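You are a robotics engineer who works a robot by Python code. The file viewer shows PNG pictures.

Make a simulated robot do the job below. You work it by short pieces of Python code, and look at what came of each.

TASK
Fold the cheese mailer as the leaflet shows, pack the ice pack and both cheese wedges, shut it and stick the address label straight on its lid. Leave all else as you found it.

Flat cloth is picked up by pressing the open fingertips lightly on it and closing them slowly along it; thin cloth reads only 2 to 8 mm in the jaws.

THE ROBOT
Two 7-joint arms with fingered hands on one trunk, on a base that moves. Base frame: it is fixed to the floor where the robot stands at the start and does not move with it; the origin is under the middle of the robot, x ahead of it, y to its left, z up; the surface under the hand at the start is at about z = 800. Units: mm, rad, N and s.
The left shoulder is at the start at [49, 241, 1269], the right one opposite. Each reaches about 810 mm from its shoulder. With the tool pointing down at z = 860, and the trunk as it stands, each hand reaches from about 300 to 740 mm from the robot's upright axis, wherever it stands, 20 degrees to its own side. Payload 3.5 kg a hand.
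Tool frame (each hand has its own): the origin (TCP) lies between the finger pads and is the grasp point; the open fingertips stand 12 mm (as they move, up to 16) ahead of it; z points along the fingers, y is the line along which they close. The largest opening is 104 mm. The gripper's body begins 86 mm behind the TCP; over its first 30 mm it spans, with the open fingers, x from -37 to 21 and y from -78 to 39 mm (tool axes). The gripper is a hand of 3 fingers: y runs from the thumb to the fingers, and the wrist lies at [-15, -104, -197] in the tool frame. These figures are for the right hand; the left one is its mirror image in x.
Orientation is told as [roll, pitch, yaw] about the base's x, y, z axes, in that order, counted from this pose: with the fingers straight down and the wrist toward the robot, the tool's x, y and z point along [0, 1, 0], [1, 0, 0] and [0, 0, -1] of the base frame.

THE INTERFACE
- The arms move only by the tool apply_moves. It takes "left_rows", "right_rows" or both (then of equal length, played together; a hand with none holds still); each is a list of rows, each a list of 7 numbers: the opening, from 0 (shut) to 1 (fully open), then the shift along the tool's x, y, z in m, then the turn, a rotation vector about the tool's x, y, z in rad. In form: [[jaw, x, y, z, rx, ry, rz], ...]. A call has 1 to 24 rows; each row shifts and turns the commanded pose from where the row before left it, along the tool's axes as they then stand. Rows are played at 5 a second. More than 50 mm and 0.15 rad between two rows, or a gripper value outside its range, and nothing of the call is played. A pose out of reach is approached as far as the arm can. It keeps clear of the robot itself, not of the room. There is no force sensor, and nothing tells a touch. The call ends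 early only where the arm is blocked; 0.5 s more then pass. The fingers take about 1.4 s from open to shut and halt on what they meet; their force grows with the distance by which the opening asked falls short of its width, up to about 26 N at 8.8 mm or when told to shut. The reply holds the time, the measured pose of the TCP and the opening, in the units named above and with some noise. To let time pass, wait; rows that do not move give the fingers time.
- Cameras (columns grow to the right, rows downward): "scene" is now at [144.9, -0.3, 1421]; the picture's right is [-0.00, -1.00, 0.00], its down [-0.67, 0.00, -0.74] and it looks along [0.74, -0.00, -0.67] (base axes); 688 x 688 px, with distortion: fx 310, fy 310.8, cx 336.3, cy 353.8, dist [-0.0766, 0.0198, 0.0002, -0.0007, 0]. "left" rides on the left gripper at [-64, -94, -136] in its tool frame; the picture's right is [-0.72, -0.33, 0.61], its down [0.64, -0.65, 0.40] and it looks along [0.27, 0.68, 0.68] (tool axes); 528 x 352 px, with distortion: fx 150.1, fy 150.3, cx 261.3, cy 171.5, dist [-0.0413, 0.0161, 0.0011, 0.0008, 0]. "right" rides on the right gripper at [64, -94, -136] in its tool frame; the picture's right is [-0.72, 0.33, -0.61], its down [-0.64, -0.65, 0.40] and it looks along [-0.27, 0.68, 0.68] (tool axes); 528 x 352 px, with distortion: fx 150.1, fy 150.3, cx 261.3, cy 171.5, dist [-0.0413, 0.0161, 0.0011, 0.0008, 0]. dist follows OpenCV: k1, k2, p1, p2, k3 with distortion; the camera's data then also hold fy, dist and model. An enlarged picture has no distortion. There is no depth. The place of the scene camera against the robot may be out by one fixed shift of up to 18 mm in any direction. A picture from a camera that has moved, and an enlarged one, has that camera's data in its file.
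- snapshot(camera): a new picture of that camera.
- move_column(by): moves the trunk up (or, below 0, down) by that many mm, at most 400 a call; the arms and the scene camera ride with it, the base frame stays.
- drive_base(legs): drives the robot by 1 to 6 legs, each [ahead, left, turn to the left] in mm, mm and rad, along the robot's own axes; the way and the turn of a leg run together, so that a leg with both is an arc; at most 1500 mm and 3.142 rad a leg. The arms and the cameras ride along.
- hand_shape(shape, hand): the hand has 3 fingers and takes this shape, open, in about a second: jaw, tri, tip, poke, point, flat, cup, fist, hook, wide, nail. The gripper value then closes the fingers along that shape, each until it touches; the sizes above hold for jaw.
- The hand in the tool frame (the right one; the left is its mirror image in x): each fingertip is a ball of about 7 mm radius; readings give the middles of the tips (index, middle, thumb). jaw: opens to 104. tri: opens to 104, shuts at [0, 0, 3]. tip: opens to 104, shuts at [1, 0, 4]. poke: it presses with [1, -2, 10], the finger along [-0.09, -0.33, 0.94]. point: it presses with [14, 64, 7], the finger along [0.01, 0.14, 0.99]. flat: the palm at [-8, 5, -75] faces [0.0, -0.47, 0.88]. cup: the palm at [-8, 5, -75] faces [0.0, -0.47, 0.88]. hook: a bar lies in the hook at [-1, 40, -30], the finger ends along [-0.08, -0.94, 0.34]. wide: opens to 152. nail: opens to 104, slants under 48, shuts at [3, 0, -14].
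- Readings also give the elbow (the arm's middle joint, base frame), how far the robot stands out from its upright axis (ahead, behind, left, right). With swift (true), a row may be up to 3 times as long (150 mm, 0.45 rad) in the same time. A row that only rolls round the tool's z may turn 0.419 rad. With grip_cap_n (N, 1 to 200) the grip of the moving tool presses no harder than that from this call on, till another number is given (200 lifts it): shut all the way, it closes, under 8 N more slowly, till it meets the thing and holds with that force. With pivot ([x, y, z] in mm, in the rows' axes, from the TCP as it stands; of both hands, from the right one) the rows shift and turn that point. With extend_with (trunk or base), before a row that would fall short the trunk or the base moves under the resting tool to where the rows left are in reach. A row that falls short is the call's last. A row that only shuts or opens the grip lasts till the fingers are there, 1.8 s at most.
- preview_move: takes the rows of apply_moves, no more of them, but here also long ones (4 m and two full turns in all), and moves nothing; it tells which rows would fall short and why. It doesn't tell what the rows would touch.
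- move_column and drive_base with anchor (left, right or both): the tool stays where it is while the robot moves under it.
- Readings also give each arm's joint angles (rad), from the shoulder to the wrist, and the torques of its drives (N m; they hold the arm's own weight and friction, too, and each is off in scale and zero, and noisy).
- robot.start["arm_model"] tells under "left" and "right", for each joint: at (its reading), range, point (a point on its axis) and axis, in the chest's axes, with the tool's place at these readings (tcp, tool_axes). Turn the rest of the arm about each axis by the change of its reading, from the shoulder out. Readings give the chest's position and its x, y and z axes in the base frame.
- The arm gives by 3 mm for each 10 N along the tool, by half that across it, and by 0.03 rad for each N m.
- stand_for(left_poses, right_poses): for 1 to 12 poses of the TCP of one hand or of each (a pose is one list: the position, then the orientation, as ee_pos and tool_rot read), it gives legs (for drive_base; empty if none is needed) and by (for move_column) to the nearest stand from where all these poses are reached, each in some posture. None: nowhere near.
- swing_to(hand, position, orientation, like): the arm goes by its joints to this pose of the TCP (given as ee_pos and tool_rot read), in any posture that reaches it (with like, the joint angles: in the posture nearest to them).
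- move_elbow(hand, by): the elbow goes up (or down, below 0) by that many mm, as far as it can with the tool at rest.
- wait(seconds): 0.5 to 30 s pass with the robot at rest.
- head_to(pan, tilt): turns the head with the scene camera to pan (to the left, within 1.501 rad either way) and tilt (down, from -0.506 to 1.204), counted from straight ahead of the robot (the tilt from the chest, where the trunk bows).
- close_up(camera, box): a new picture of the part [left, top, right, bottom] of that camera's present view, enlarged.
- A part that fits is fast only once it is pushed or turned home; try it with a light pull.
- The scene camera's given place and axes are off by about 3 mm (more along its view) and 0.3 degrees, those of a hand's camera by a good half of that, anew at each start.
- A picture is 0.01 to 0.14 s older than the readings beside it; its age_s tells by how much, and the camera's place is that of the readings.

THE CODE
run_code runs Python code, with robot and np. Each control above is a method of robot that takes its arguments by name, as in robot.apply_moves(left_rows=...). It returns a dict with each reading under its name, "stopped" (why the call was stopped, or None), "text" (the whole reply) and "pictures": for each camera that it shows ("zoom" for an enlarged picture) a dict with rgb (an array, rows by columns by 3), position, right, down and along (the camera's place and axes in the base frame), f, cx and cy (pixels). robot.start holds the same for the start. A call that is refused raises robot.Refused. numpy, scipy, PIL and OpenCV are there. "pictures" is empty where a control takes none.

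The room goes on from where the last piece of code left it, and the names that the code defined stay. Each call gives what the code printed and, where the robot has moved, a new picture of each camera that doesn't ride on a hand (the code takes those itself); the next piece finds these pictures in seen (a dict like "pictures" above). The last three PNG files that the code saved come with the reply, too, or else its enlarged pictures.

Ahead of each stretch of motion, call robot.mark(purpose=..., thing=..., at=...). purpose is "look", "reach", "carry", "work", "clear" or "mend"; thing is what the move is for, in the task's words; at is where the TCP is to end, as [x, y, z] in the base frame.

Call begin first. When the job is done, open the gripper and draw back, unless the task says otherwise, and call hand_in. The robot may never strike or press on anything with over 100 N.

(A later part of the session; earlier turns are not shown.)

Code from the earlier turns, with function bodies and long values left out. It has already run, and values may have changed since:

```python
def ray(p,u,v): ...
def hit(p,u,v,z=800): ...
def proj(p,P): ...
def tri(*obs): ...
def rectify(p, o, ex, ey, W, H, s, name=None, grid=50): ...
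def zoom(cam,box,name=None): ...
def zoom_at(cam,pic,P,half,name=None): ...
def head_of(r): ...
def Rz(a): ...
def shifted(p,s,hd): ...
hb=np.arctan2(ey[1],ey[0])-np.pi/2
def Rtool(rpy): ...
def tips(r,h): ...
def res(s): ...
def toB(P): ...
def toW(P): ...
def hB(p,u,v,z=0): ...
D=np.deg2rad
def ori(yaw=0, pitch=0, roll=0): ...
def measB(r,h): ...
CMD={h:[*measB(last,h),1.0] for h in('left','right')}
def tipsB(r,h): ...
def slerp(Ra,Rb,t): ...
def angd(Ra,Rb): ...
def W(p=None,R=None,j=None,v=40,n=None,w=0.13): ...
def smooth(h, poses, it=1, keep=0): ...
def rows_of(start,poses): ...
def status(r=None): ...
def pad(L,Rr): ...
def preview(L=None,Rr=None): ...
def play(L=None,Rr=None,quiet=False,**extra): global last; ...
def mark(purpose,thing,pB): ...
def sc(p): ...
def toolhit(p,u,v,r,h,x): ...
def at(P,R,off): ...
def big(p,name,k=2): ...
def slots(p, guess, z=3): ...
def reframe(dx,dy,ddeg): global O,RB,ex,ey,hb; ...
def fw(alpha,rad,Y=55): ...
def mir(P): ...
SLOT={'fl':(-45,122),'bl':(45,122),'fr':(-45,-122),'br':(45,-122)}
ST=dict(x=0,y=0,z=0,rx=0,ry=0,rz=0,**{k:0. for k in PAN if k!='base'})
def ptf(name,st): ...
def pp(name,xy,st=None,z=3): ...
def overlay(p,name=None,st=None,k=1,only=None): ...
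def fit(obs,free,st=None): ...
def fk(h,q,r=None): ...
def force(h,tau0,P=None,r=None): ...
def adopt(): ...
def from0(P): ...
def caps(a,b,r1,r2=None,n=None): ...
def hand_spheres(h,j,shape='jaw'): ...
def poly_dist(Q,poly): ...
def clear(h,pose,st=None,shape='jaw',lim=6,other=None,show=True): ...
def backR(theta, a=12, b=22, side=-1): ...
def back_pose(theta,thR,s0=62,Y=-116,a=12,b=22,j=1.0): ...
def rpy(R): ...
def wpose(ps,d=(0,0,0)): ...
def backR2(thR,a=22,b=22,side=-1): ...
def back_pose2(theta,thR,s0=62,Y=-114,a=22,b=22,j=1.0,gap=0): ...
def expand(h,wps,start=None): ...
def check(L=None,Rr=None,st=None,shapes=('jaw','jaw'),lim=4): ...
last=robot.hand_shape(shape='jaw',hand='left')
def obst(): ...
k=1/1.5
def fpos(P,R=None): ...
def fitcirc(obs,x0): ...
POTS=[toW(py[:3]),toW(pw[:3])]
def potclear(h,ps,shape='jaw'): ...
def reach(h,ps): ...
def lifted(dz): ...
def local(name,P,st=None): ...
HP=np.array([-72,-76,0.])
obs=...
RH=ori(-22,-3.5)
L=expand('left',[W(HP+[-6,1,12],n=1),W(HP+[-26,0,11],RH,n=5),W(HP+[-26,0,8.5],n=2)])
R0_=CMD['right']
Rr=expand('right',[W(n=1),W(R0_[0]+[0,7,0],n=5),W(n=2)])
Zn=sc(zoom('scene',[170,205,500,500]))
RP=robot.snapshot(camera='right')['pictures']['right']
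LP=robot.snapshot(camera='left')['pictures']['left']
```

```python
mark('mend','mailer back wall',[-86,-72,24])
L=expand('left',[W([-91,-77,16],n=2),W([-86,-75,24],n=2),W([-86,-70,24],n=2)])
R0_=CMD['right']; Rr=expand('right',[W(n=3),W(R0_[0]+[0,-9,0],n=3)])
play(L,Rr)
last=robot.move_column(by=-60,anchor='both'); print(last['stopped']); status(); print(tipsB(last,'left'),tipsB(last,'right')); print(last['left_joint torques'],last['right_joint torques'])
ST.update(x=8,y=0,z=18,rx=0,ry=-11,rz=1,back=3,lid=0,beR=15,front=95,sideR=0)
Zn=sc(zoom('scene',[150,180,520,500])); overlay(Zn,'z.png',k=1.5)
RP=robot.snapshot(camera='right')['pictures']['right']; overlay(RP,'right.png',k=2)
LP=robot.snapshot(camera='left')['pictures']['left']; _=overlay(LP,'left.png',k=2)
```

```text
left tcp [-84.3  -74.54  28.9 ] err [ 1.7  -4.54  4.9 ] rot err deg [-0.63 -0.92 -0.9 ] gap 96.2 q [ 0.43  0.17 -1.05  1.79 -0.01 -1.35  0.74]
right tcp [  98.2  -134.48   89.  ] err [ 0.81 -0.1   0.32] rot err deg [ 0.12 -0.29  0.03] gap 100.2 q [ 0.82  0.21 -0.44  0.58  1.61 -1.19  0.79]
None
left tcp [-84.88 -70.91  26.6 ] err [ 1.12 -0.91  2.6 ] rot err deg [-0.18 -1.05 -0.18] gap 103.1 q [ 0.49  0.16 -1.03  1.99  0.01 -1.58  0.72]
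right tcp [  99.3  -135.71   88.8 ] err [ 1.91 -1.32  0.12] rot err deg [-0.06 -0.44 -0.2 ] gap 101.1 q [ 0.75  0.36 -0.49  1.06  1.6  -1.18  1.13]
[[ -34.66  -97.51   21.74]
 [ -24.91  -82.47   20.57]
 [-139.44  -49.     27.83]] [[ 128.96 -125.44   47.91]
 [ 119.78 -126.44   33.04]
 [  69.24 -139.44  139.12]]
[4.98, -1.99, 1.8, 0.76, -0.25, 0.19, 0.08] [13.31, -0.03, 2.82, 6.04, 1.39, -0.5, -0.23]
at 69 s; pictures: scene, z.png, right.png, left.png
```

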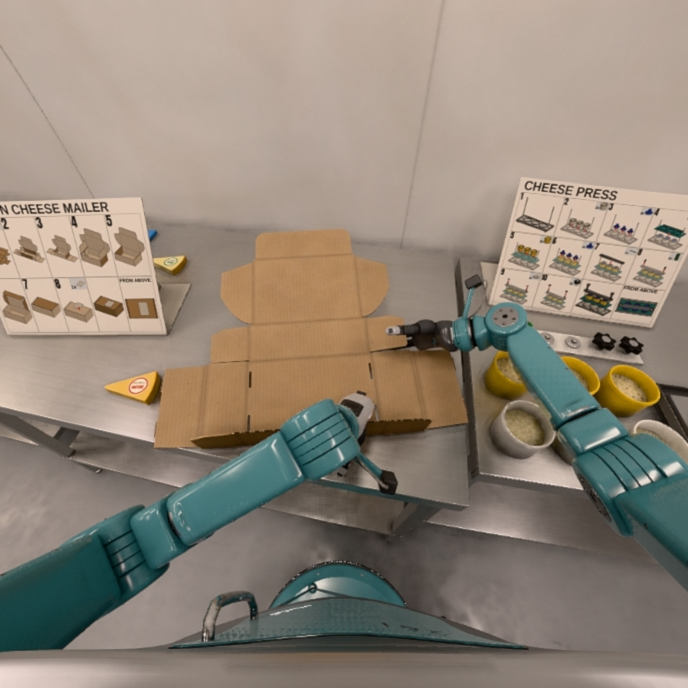

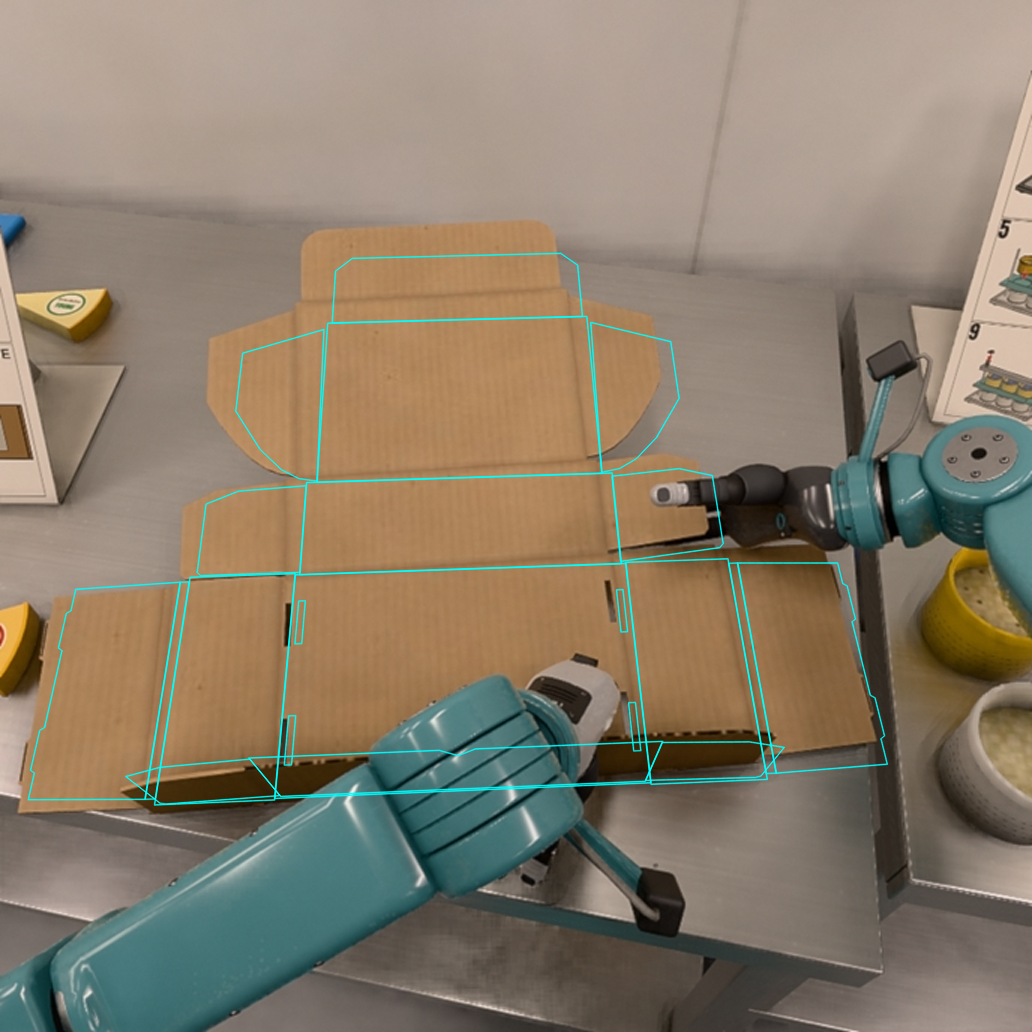

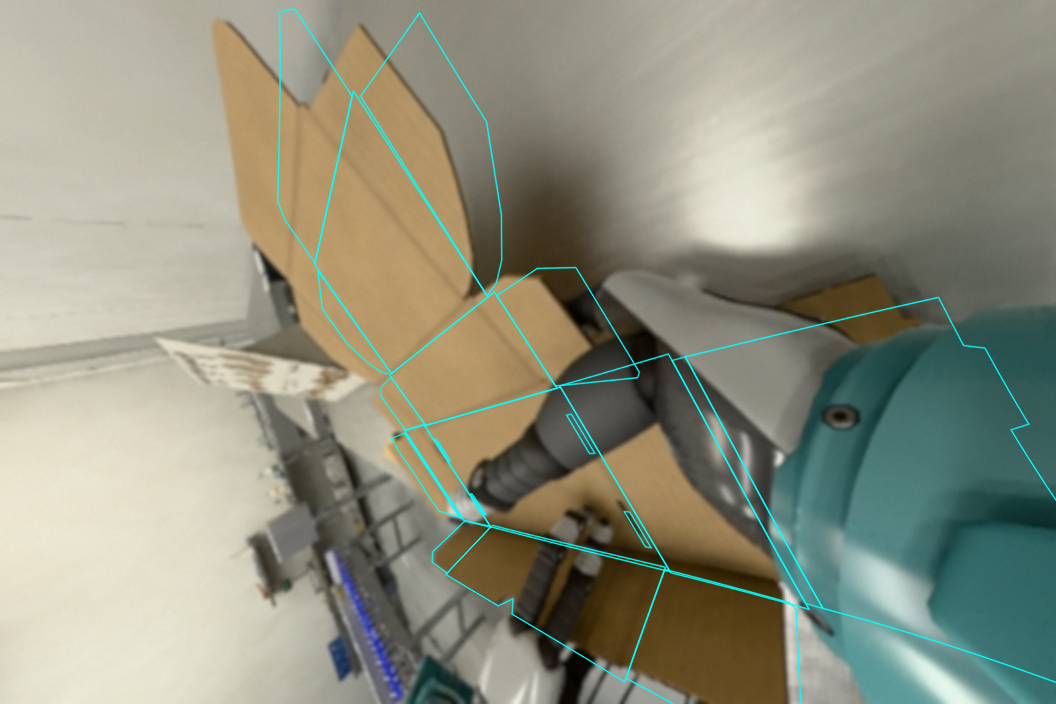

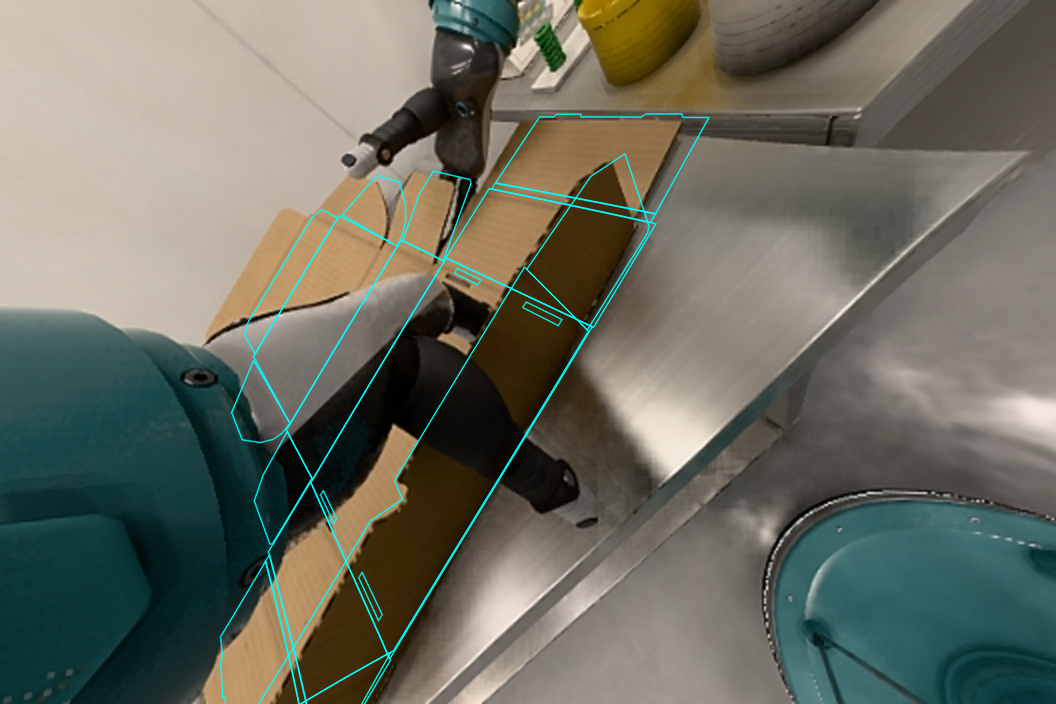

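```python
obs=[(Zn,(19*k,813*k),'inL',(-79,296)),(Zn,(55*k,598*k),'inL',(79,296)),(Zn,(873*k,744*k),'inR',(-79,-296)),(Zn,(821*k,547*k),'inR',(79,-296)),(Zn,(299*k,301*k),'lid',(331,117)),(Zn,(566*k,289*k),'lid',(331,-117)),(Zn,(610*k,601*k),'base',SLOT['br']),(Zn,(288*k,624*k),'base',SLOT['bl']),
(Zn,(610*k,551*k),'base',(86,-127)),(Zn,(707*k,531*k),'beR',(88,-204)),(Zn,(297*k,474*k),'lid',(168,117)),(Zn,(587*k,457*k),'lid',(168,-117)),
(RP,(303/2,104/2),'lid',(331,-117)),(RP,(538/2,278/2),'beR',(150,-205)),(RP,(876/2,276/2),'inR',(79,-296)),(RP,(468/2,295/2),'back',(167,-121)),
(LP,(681/2,121/2),'inR',(-79,-296)),(LP,(520/2,123/2),'inR',(79,-296)),(LP,(453/2,177/2),'beR',(88,-204)),(LP,(435/2,262/2),'base',(86,-127))]
fit(obs,['x','y','z','rx','ry','rz','back','lid','beR'])
overlay(Zn,'z.png',k=1.5); overlay(LP,'left.png',k=2); overlay(RP,'right.png',k=2)
print(local('back',tipsB(last,'right')[:2])); print(local('base',tipsB(last,'left'))); clear('right',[*measB(last,'right'),1.0]); clear('left',[*measB(last,'left'),1.0]); print(pp('base',[(-85,129),(-85,-129),(85,129),(85,-129)],z=0)); print(last['right_fingertips'])
```

```text
{'x': 9.9, 'y': 5.5, 'z': 20.9, 'rx': 0.2, 'ry': -12.4, 'rz': 3.4, 'back': 6.6, 'lid': 1.1, 'beR': 20.0} res [0.41 1.37 2.28 1.43 1.57 1.22 1.1  1.23 0.61 0.97 1.35 1.23 1.18 3.52 1.66 2.13 2.91 2.89 4.03 2.56]
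[[ 114.25 -137.77   -0.42]
 [ 100.69 -138.26  -11.47]]
[[ -49.24 -100.11   12.01]
 [ -39.11  -85.69    8.53]
 [-147.27  -45.35   39.62]]
{'palm-inR': -3.3, 'palm-topR': 0.5, 'itip-beR': 4.8, 'middle-sideR': 5.2}
{'mtip-base': -1.6, 'itip-base': 0.4, 'middle-base': 4.2, 'index-base': 5.9}
[[ -80.76  129.3     3.08]
 [ -65.21 -128.23    2.24]
 [  84.98  139.18   39.6 ]
 [ 100.53 -118.35   38.76]]
[[4.8, 51.1, 4.8], [-10.8, 59.0, 4.1], [0.2, -58.7, 2.2]]
at 69 s; pictures: z.png, left.png, right.png
```

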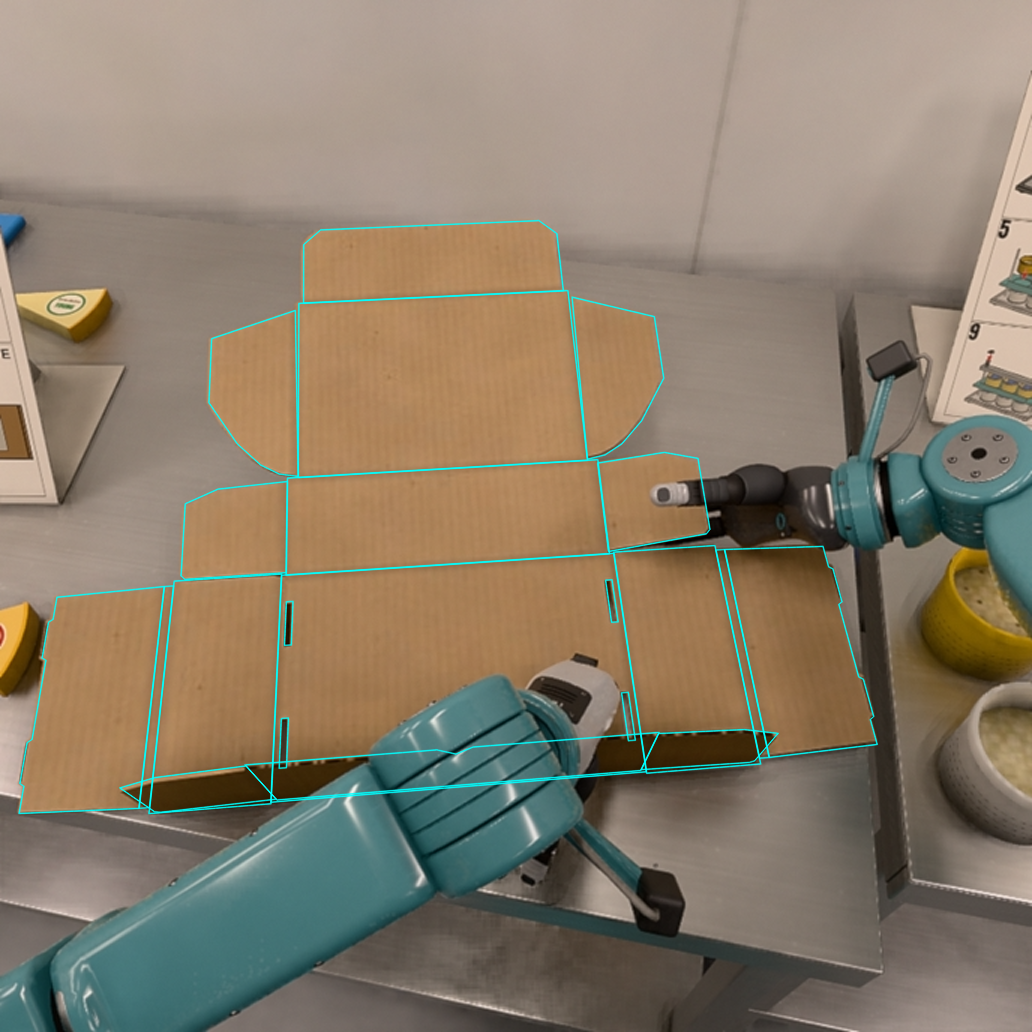

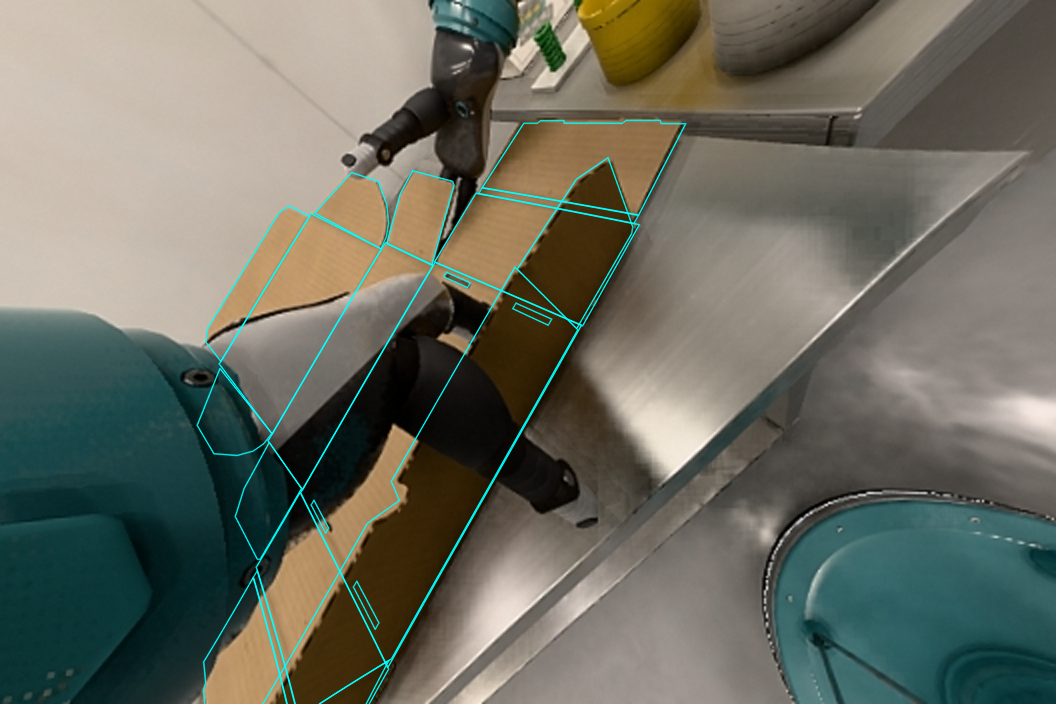

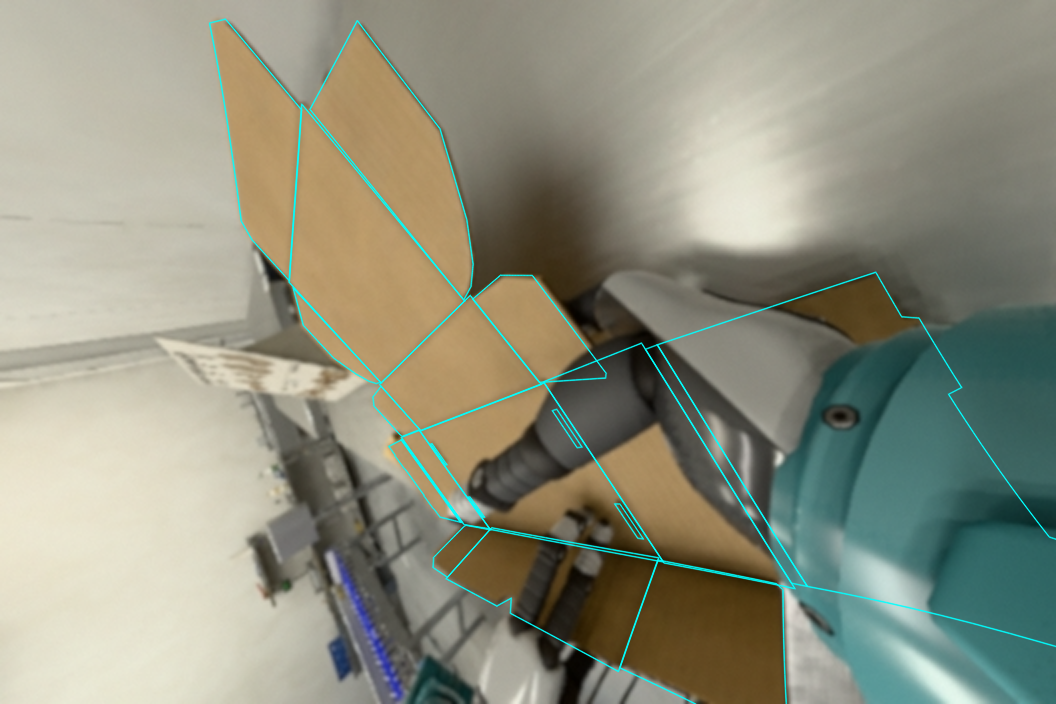

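```python
Rw,tw=ptf('back',ST); d=Rw@np.array([43,7,0.]); print(d)
R0_=CMD['right']; Rk=Rz(D(3))@backR2(36,16,19)
m0=R0_[0]+R0_[1]@np.array([6,59,3.5])
ps=[m0+d-Rk@np.array([6,59,3.5]),Rk,1.0]; print(reach('right',ps),potclear('right',ps),m0)
Rr=expand('right',[W(*ps,n=6)])
t=preview(None,Rr)
if 'every row' in t:
    mark('mend','mailer back wall',ps[0])
    play(None,Rr); print(tipsB(last,'left'),tipsB(last,'right'),last['right_fingertips'])
    Zn=sc(zoom('scene',[150,180,520,500])); overlay(Zn,'z.png',k=1.5)
    RP=robot.snapshot(camera='right')['pictures']['right']; overlay(RP,'right.png',k=2)
    LP=robot.snapshot(camera='left')['pictures']['left']; _=overlay(LP,'left.png',k=2)
```

```text
[40.16  9.39 14.03]
573 78.3 [ 131.85 -124.36   41.34]
6 rows: every row is in reach
right fingertips at the last pose, as now bent (base frame): [[987.0, -838.0, 861.0], [982.0, -845.0, 845.0], [945.0, -889.0, 949.0]]
left tcp [-83.1  -71.86  26.8 ] err [ 2.9  -1.86  2.8 ] rot err deg [-0.49 -1.35 -0.28] gap 98.7 q [ 0.49  0.15 -1.02  1.98  0.01 -1.57  0.72]
right tcp [ 135.6  -126.07  100.8 ] err [-0.04  1.25  0.12] rot err deg [ 0.04  0.17 -0.11] gap 101.0 q [ 1.04  0.21 -0.52  0.56  1.6  -1.3   0.83]
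[[ -32.91  -98.58   22.36]
 [ -25.7   -84.78   20.62]
 [-137.63  -49.84   27.62]] [[ 165.9  -113.53   63.81]
 [ 158.26 -116.57   45.93]
 [ 103.09 -131.56  149.42]] [[6.0, 48.8, 5.1], [-10.8, 59.0, 4.1], [0.2, -58.7, 2.2]]
at 71 s; pictures: scene, z.png, right.png, left.png
```

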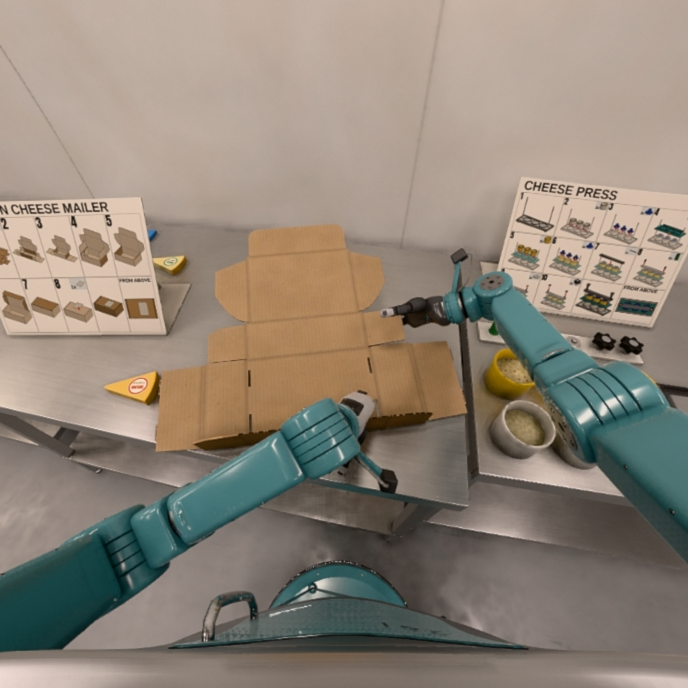

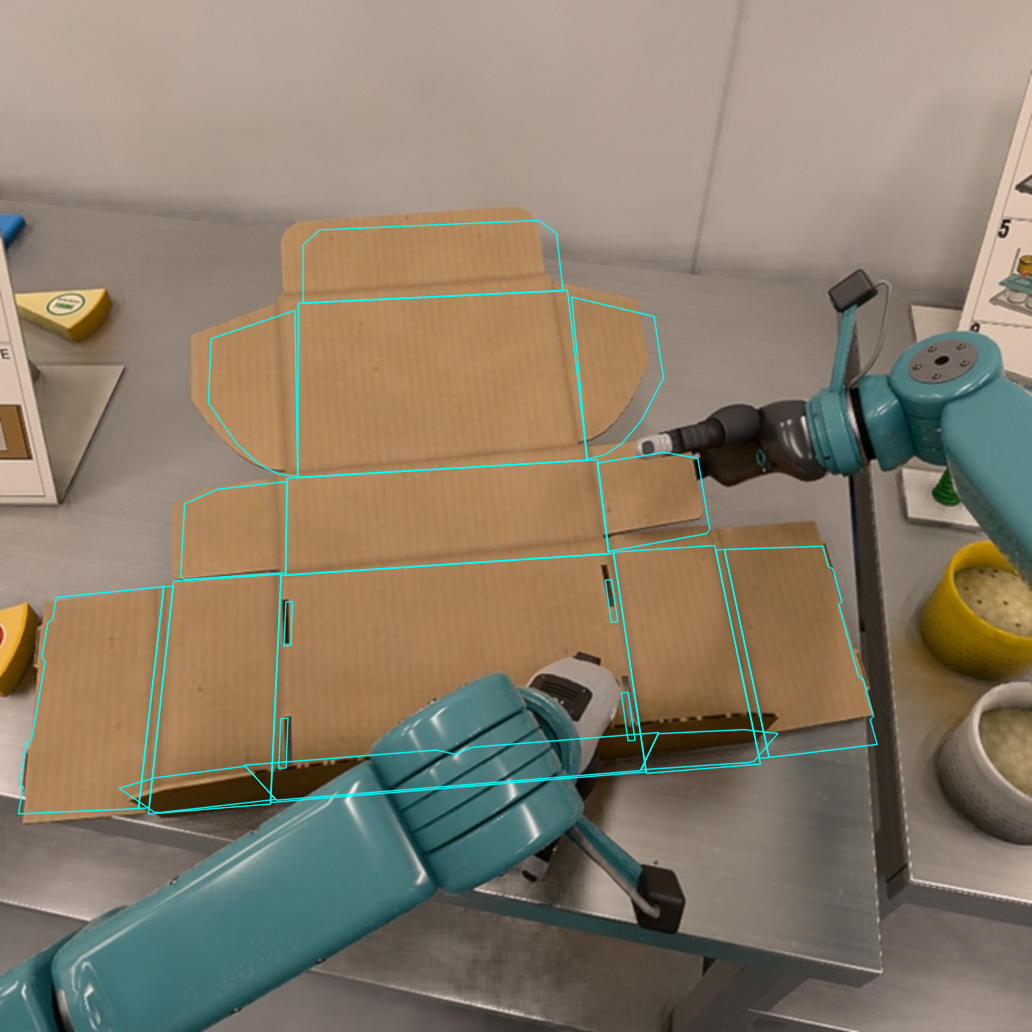

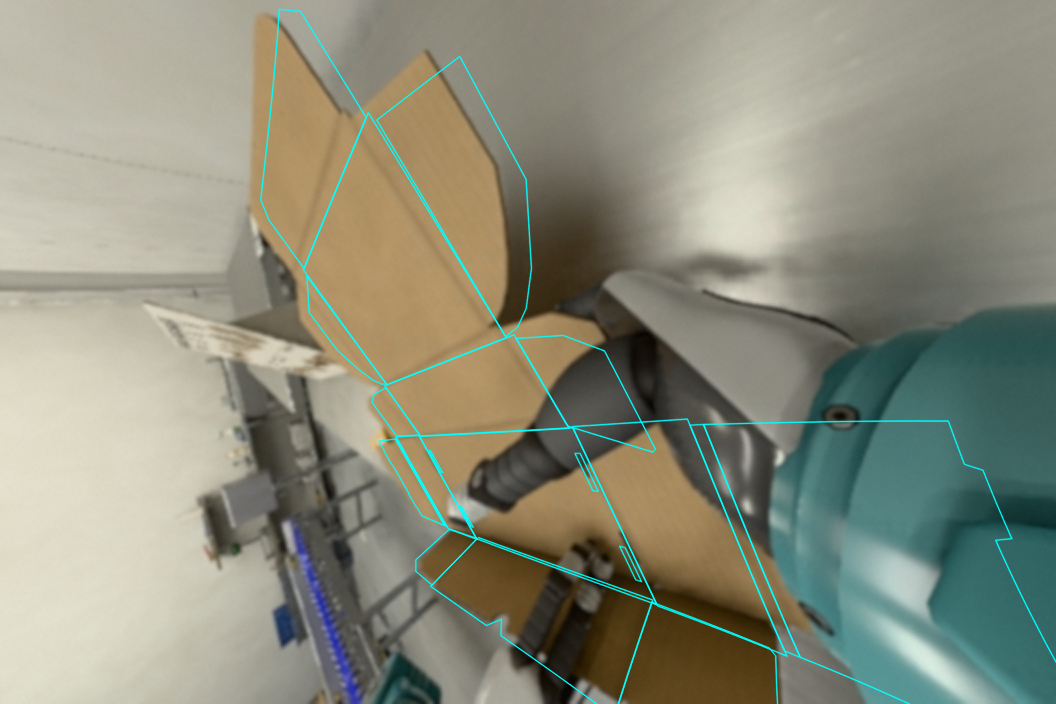

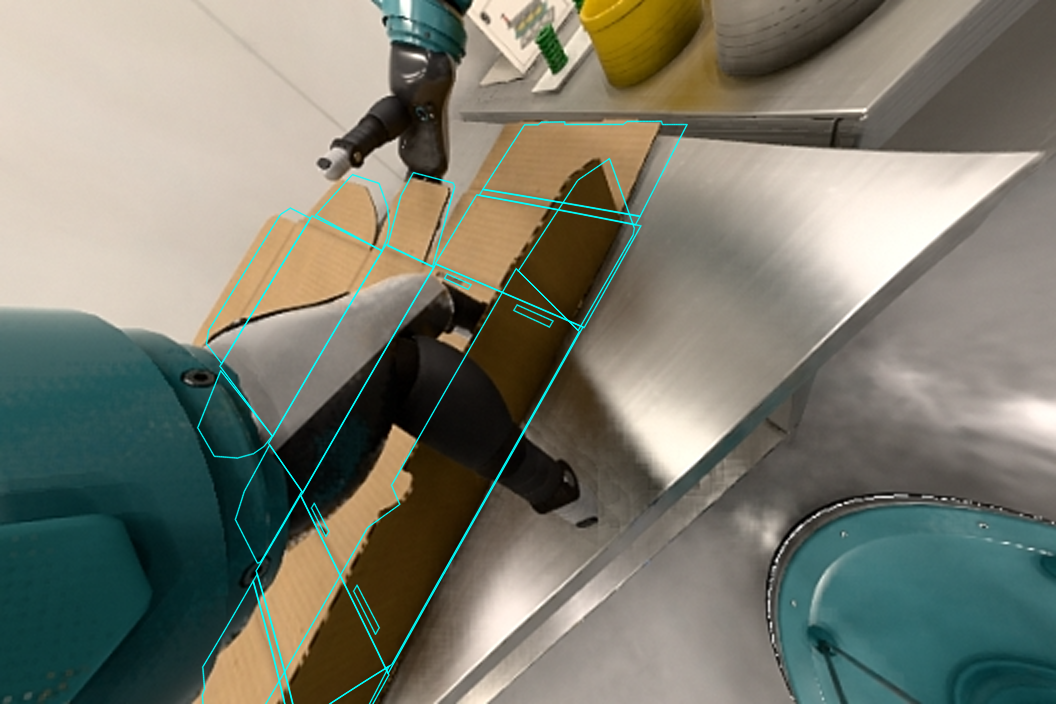

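```python
obs=[(Zn,(23*k,822*k),'inL',(-79,296)),(Zn,(49*k,599*k),'inL',(79,296)),(Zn,(872*k,717*k),'inR',(-79,-296)),(Zn,(816*k,522*k),'inR',(79,-296)),(Zn,(280*k,293*k),'lid',(331,117)),(Zn,(549*k,273*k),'lid',(331,-117)),(Zn,(607*k,586*k),'base',SLOT['br']),(Zn,(285*k,622*k),'base',SLOT['bl']),
(Zn,(605*k,534*k),'base',(86,-127)),(Zn,(703*k,516*k),'beR',(88,-204)),(Zn,(287*k,470*k),'lid',(168,117)),(Zn,(578*k,443*k),'lid',(168,-117)),
(RP,(345/2,112/2),'lid',(331,-117)),(RP,(427/2,50/2),'wingR',(300,-190)),(RP,(557/2,313/2),'beR',(161,-180)),
(LP,(660/2,122/2),'inR',(-79,-296)),(LP,(505/2,123/2),'inR',(79,-296)),(LP,(447/2,184/2),'beR',(88,-204)),(LP,(425/2,262/2),'base',(86,-127))]
fit(obs,['x','y','z','rx','ry','rz','back','lid','beR'])
print(local('back',tipsB(last,'right')[:2])); print(local('base',tipsB(last,'left'))); clear('right',[*measB(last,'right'),1.0]); print(pp('base',[(-85,129),(-85,-129),(85,129),(85,-129)],z=0))
a=zoom('left',[160,60,265,150]); big(a,'a.png'); b=zoom('right',[235,115,340,200]); big(b,'b.png'); c=zoom('scene',[350,285,450,365],'c.png')
```

```text
{'x': 15.9, 'y': 4.5, 'z': 24.4, 'rx': 0.1, 'ry': -14.6, 'rz': 6.0, 'back': 4.4, 'lid': 2.0, 'beR': 12.2} res [0.09 2.09 0.83 1.18 2.09 2.79 1.46 2.3  1.51 0.24 0.97 0.9  1.99 2.49 4.92 1.69 2.28 1.9  2.98]
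[[ 142.4  -133.03   -0.54]
 [ 129.1  -135.27  -14.87]]
[[ -57.9   -97.4    13.07]
 [ -50.    -84.43    9.21]
 [-152.45  -37.96   43.02]]
{'index-beR': -1.9, 'itip-beR': 4.9, 'palm-beR': 5.0}
[[ -79.42  124.2     3.12]
 [ -52.42 -132.39    2.86]
 [  84.21  141.37   45.9 ]
 [ 111.21 -115.22   45.63]]
at 71 s; pictures: a.png, b.png, c.png
```

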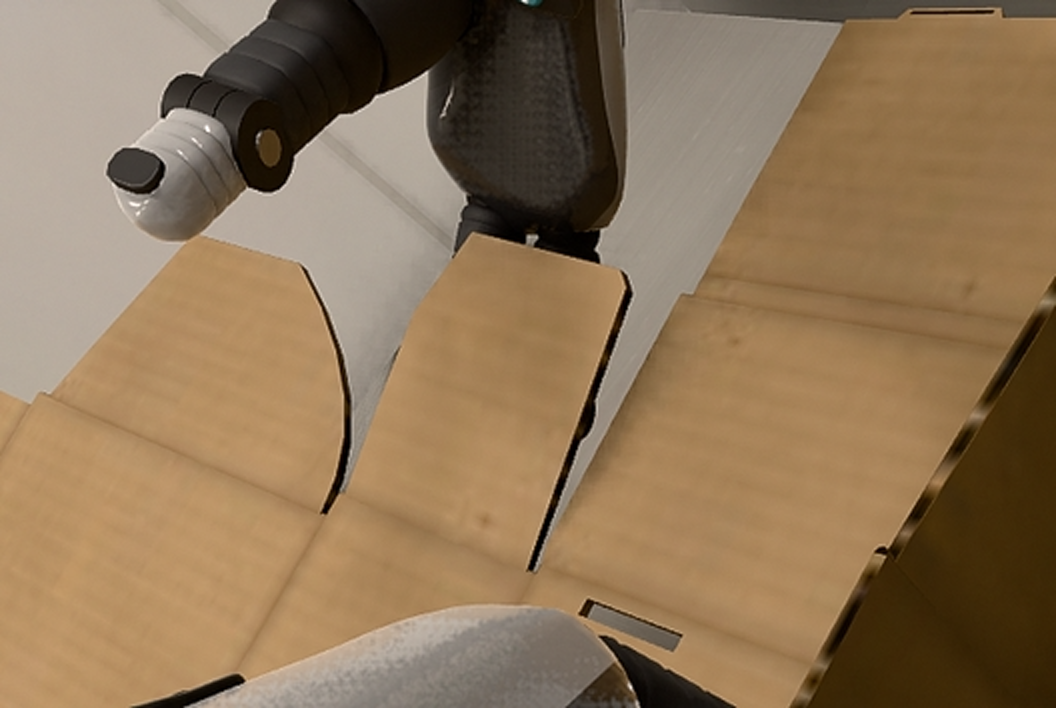

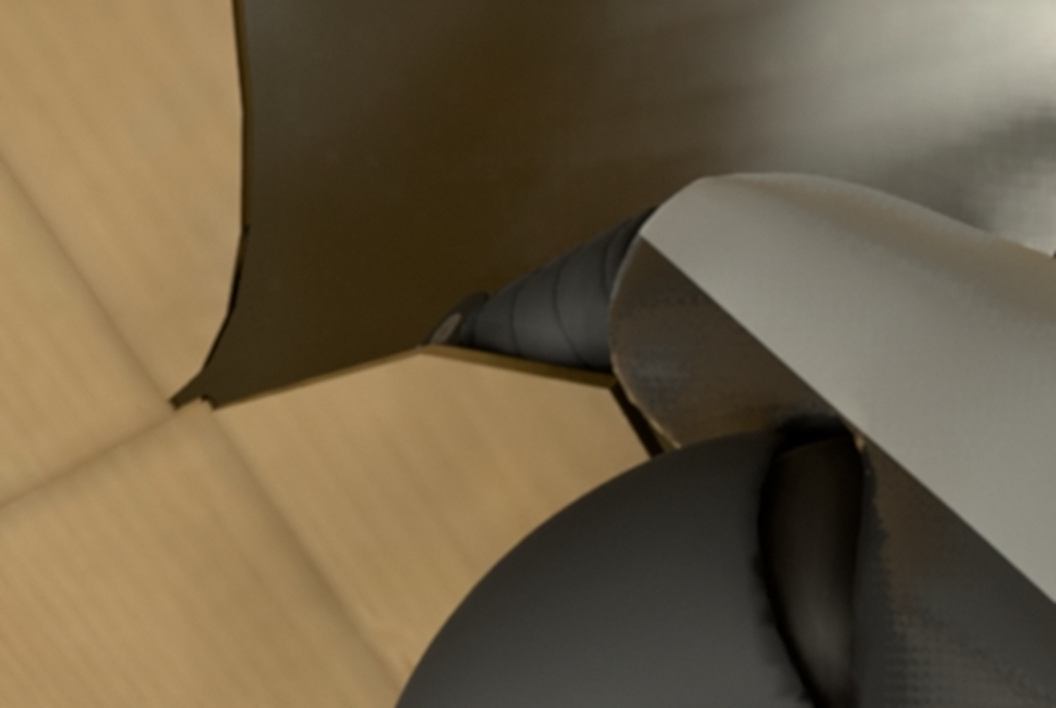

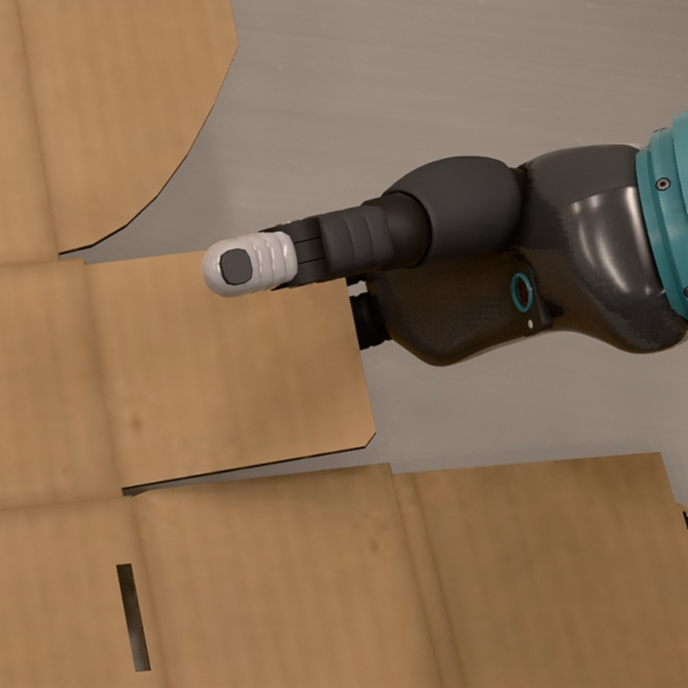

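```python
cL=np.array([-54,-91,3.]); cLw=pp('base',cL[None]); print(cLw)
def state(beta,phi,rz):
    s=dict(ST,x=0,y=0,z=0,rx=0,ry=-beta,rz=rz,back=phi)
    s['z']=-pp('base',(-85,0),s,z=0)[2]; d=cLw-pp('base',cL[None],s); s['x']=d[0]; s['y']=d[1]; return s
IT=np.array([6,57,3.5]); Rr=[]; L=[]; sts=[]
p0=CMD['left'][0].copy()
for t,(beta,phi,rz,thR) in zip((.25,.5,.7,.85,1,1,1,1),((14,9,5.5,36),(12,17,4.8,37),(9.5,25,4,38),(7,32,3,39),(4.5,38,2,41),(2,44,1,44),(0,50,0,48),(0,57,0,53))):
    s=state(beta,phi,rz); R=Rz(D(rz-3))@backR2(thR,16,19); c=pp('back',[(85+55,-132,-6)],s)
    Rr.append([c-R@IT,R,1.0]); L.append([p0+np.array([0,0,3-p0[2]])*t,CMD['left'][1],1.0]); sts.append(s); print(c,reach('right',Rr[-1]),potclear('right',Rr[-1]))
print(CMD['right'][0]+CMD['right'][1]@IT); check(L,Rr,sts,lim=1)
mark('work','mailer back wall',Rr[-1][0])
play(L,Rr); print(tipsB(last,'left'),tipsB(last,'right'),last['right_fingertips']); print(last['left_joint torques'],last['right_joint torques'])
ST.update(sts[-1])
Zn=sc(zoom('scene',[150,160,520,500])); overlay(Zn,'z.png',k=1.5)
RP=robot.snapshot(camera='right')['pictures']['right']; overlay(RP,'right.png',k=2)
LP=robot.snapshot(camera='left')['pictures']['left']; _=overlay(LP,'left.png',k=2)
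```

```text
[-27.31 -91.55  13.6 ]
[ 164.54 -114.26   57.17] 565 76.5
[ 163.47 -116.67   56.92] 561 73.4
[ 162.01 -119.41   54.51] 558 68.3
[ 160.19 -122.78   50.99] 554 62.0
[ 158.31 -126.09   46.46] 551 53.5
[ 155.95 -129.35   41.79] 547 43.8
[ 152.79 -132.55   38.81] 543 34.6
[ 147.93 -132.55   43.54] 537 32.2
[ 170.92 -115.23   57.01]
8 rows {'l:mtip-table': (-11.6, 4), 'l:itip-table': (-11.1, 4), 'l:palm-front': (-10.3, 4), 'l:index-front': (-9.0, 5), 'l:itip-base': (-7.0, 1), 'l:middle-base': (-7.0, 2), 'l:index-base': (-7.0, 3), 'l:mtip-base': (-6.5, 0), 'l:index-table': (-5.6, 4), 'l:middle-table': (-5.6, 4), 'l:middle-front': (-5.4, 6), 'r:index-beR': (-4.6, 0), 'l:ttip-table': (-3.2, 4), 'r:mtip-beR': (1.0, 7), 'l:hands': (106.1, 7)}
left tcp [-81.55 -72.77  14.4 ] err [ 4.45 -2.77 11.4 ] rot err deg [-1.1  -3.02 -0.23] gap 102.3 q [ 0.46  0.17 -1.04  1.96 -0.04 -1.49  0.73]
right tcp [ 101.17 -144.42   75.1 ] err [-0.37 -0.69 -0.38] rot err deg [-0.14 -0.21 -0.11] gap 96.0 q [ 0.74  0.33 -0.43  0.99  1.61 -1.13  0.68]
[[ -31.23  -99.49   11.71]
 [ -23.84  -84.03   10.13]
 [-136.1   -50.81   13.39]] [[ 140.35 -132.54   49.57]
 [ 138.86 -135.77   29.06]
 [  55.95 -148.89  112.32]] [[6.5, 47.5, 5.4], [-10.8, 59.0, 4.1], [0.2, -58.7, 2.2]]
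[-0.37, 1.66, -0.79, -4.03, 1.45, -1.52, 0.0] [13.19, 0.91, 1.86, 5.28, 0.78, -0.01, -0.03]
at 74 s; pictures: scene, z.png, right.png, left.png
```

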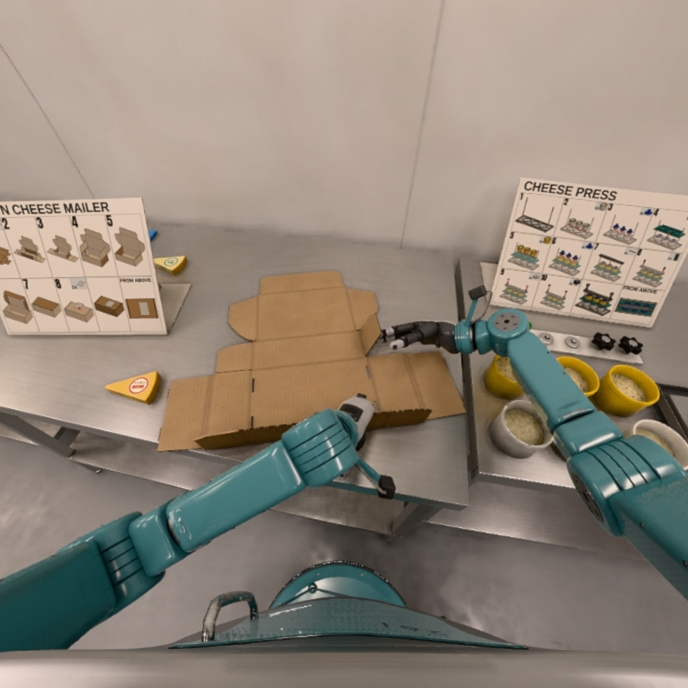

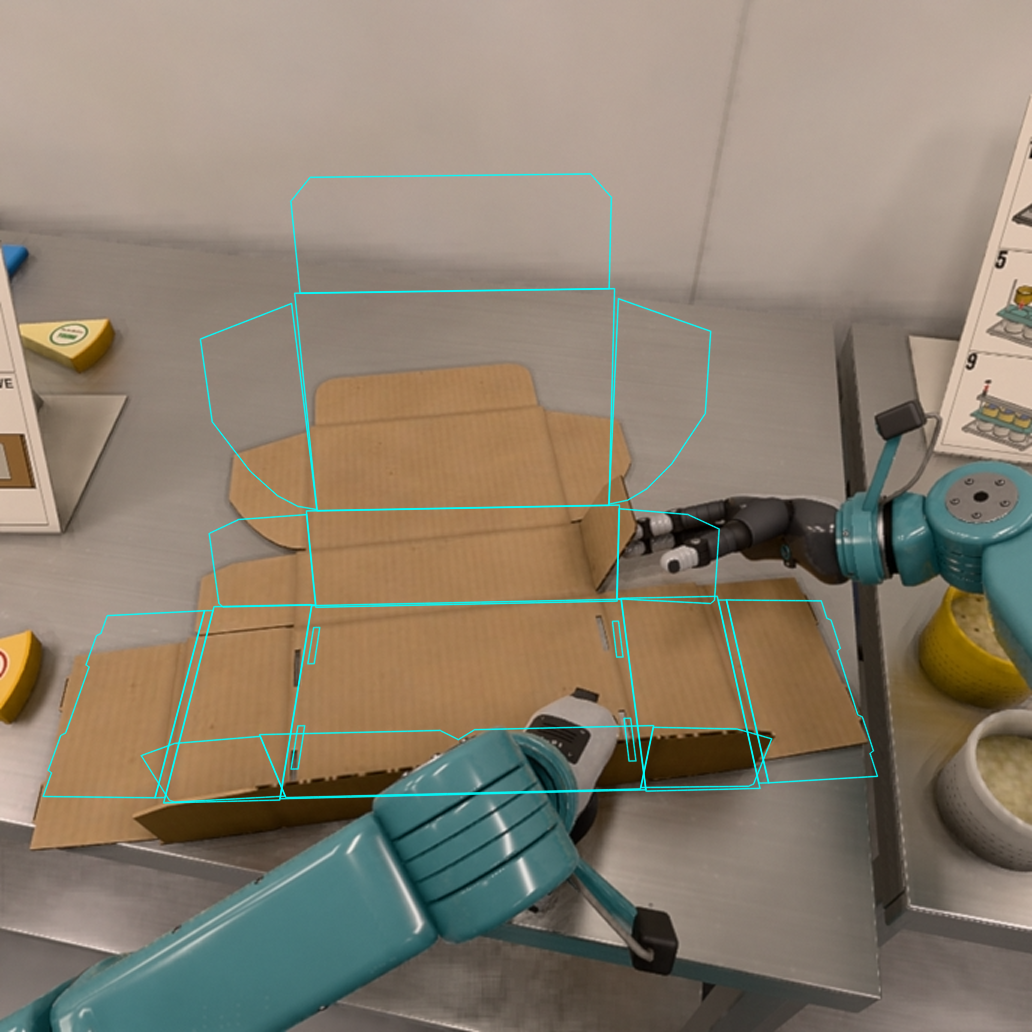

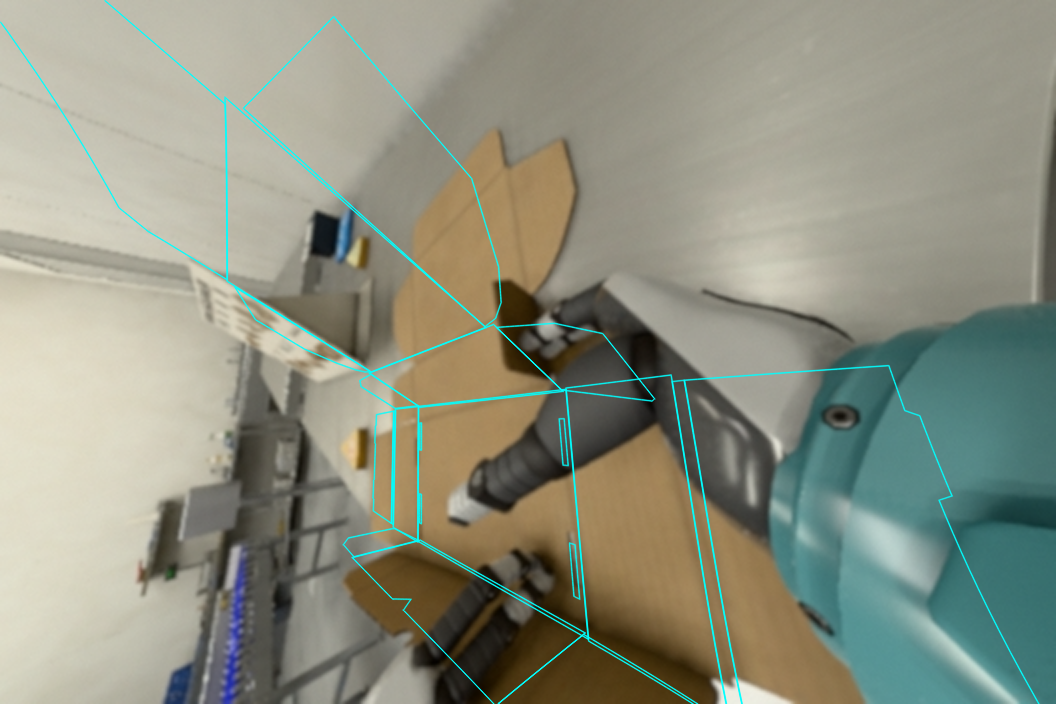

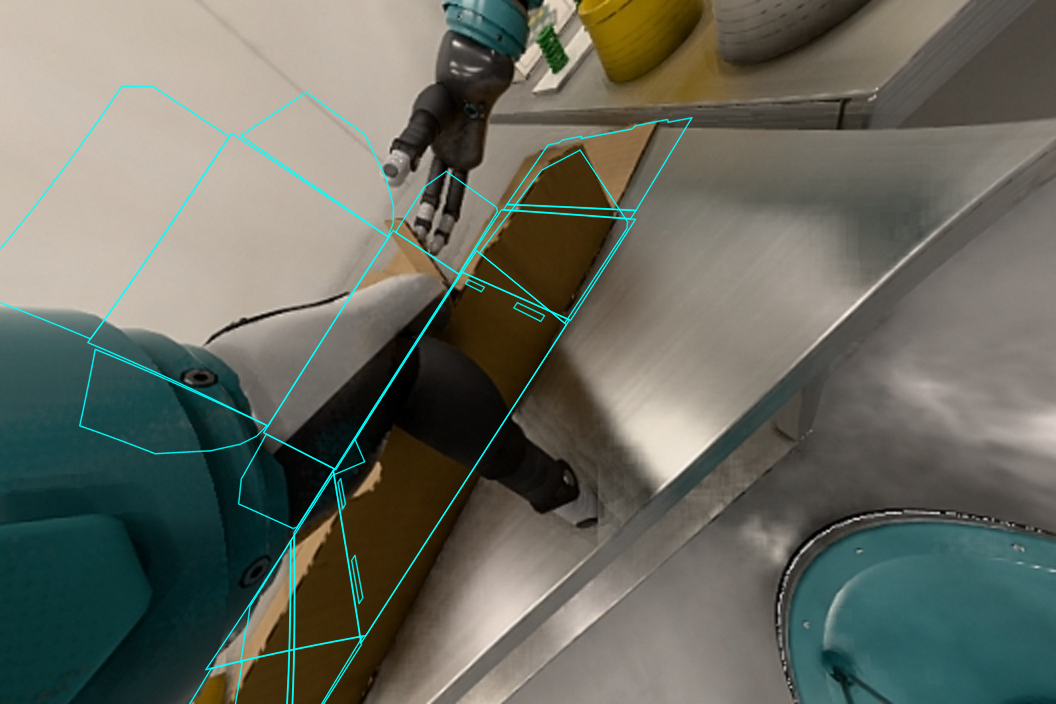

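```python
ST.update(z=0,rx=0,ry=0,back=2,lid=0,beR=70)
obs=[(Zn,(31*k,849*k),'inL',(-79,296)),(Zn,(77*k,657*k),'inL',(79,296)),(Zn,(867*k,743*k),'inR',(-79,-296)),(Zn,(795*k,578*k),'inR',(79,-296)),(Zn,(310*k,425*k),'lid',(331,117)),(Zn,(543*k,406*k),'lid',(331,-117)),(Zn,(602.5*k,633*k),'base',SLOT['br']),(Zn,(297*k,668*k),'base',SLOT['bl']),
(Zn,(598*k,591*k),'base',(86,-127)),(Zn,(636*k,527*k),'beR',(88,-204)),(Zn,(622*k,476*k),'beR',(150,-205)),(RP,(564/2,138/2),'wingR',(300,-190)),(RP,(494/2,283/2),'beR',(150,-205))]
fit(obs,['x','y','rz','back','beR']); adopt()
overlay(Zn,'z.png',k=1.5); overlay(RP,'right.png',k=2)
print('robot',toB([*last['robot x, y, heading'][:2],800]),hb); obst(); status(); print([toB(p) for p in POTS]); print(tipsB(last,'left'),tipsB(last,'right'))
```

```text
{'x': 19.2, 'y': 5.2, 'rz': 6.2, 'back': -0.1, 'beR': 68.5} res [0.81 1.24 1.18 0.31 2.44 0.8  0.12 0.91 1.55 2.94 1.64 3.05 4.2 ]
robot [-486.54    8.38    0.  ] 0.697359689836517
leaftop [361. 312. 267.]; leafbot [226. 326.   0.]; wedge1 [ 55. 322.  30.]; potY [ -25. -398.   30.]; potW [-141. -365.   30.]; tcorner [-241. -238.    0.]; tedge [-40. 363.   0.]; tright [ 455. -477.    0.]; press [ 350. -523.  268.]; 
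left tcp [-108.52  -66.72   14.4 ] err [ 4.13 -3.24 11.4 ] rot err deg [-1.42 -2.88 -0.23] gap 102.3 q [ 0.46  0.17 -1.04  1.96 -0.04 -1.49  0.73]
right tcp [  65.46 -157.56   75.1 ] err [-0.44 -0.65 -0.38] rot err deg [-0.17 -0.19 -0.11] gap 96.0 q [ 0.74  0.33 -0.43  0.99  1.61 -1.13  0.68]
[array([ -21.86, -406.48,   64.46]), array([-139.17, -368.33,   61.01])]
[[ -61.35  -98.68   11.71]
 [ -52.35  -84.1    10.13]
 [-160.4   -39.03   13.39]] [[ 105.69 -149.95   49.57]
 [ 103.86 -153.01   29.06]
 [  20.02 -157.15  112.32]]
at 74 s; pictures: z.png, right.png
```

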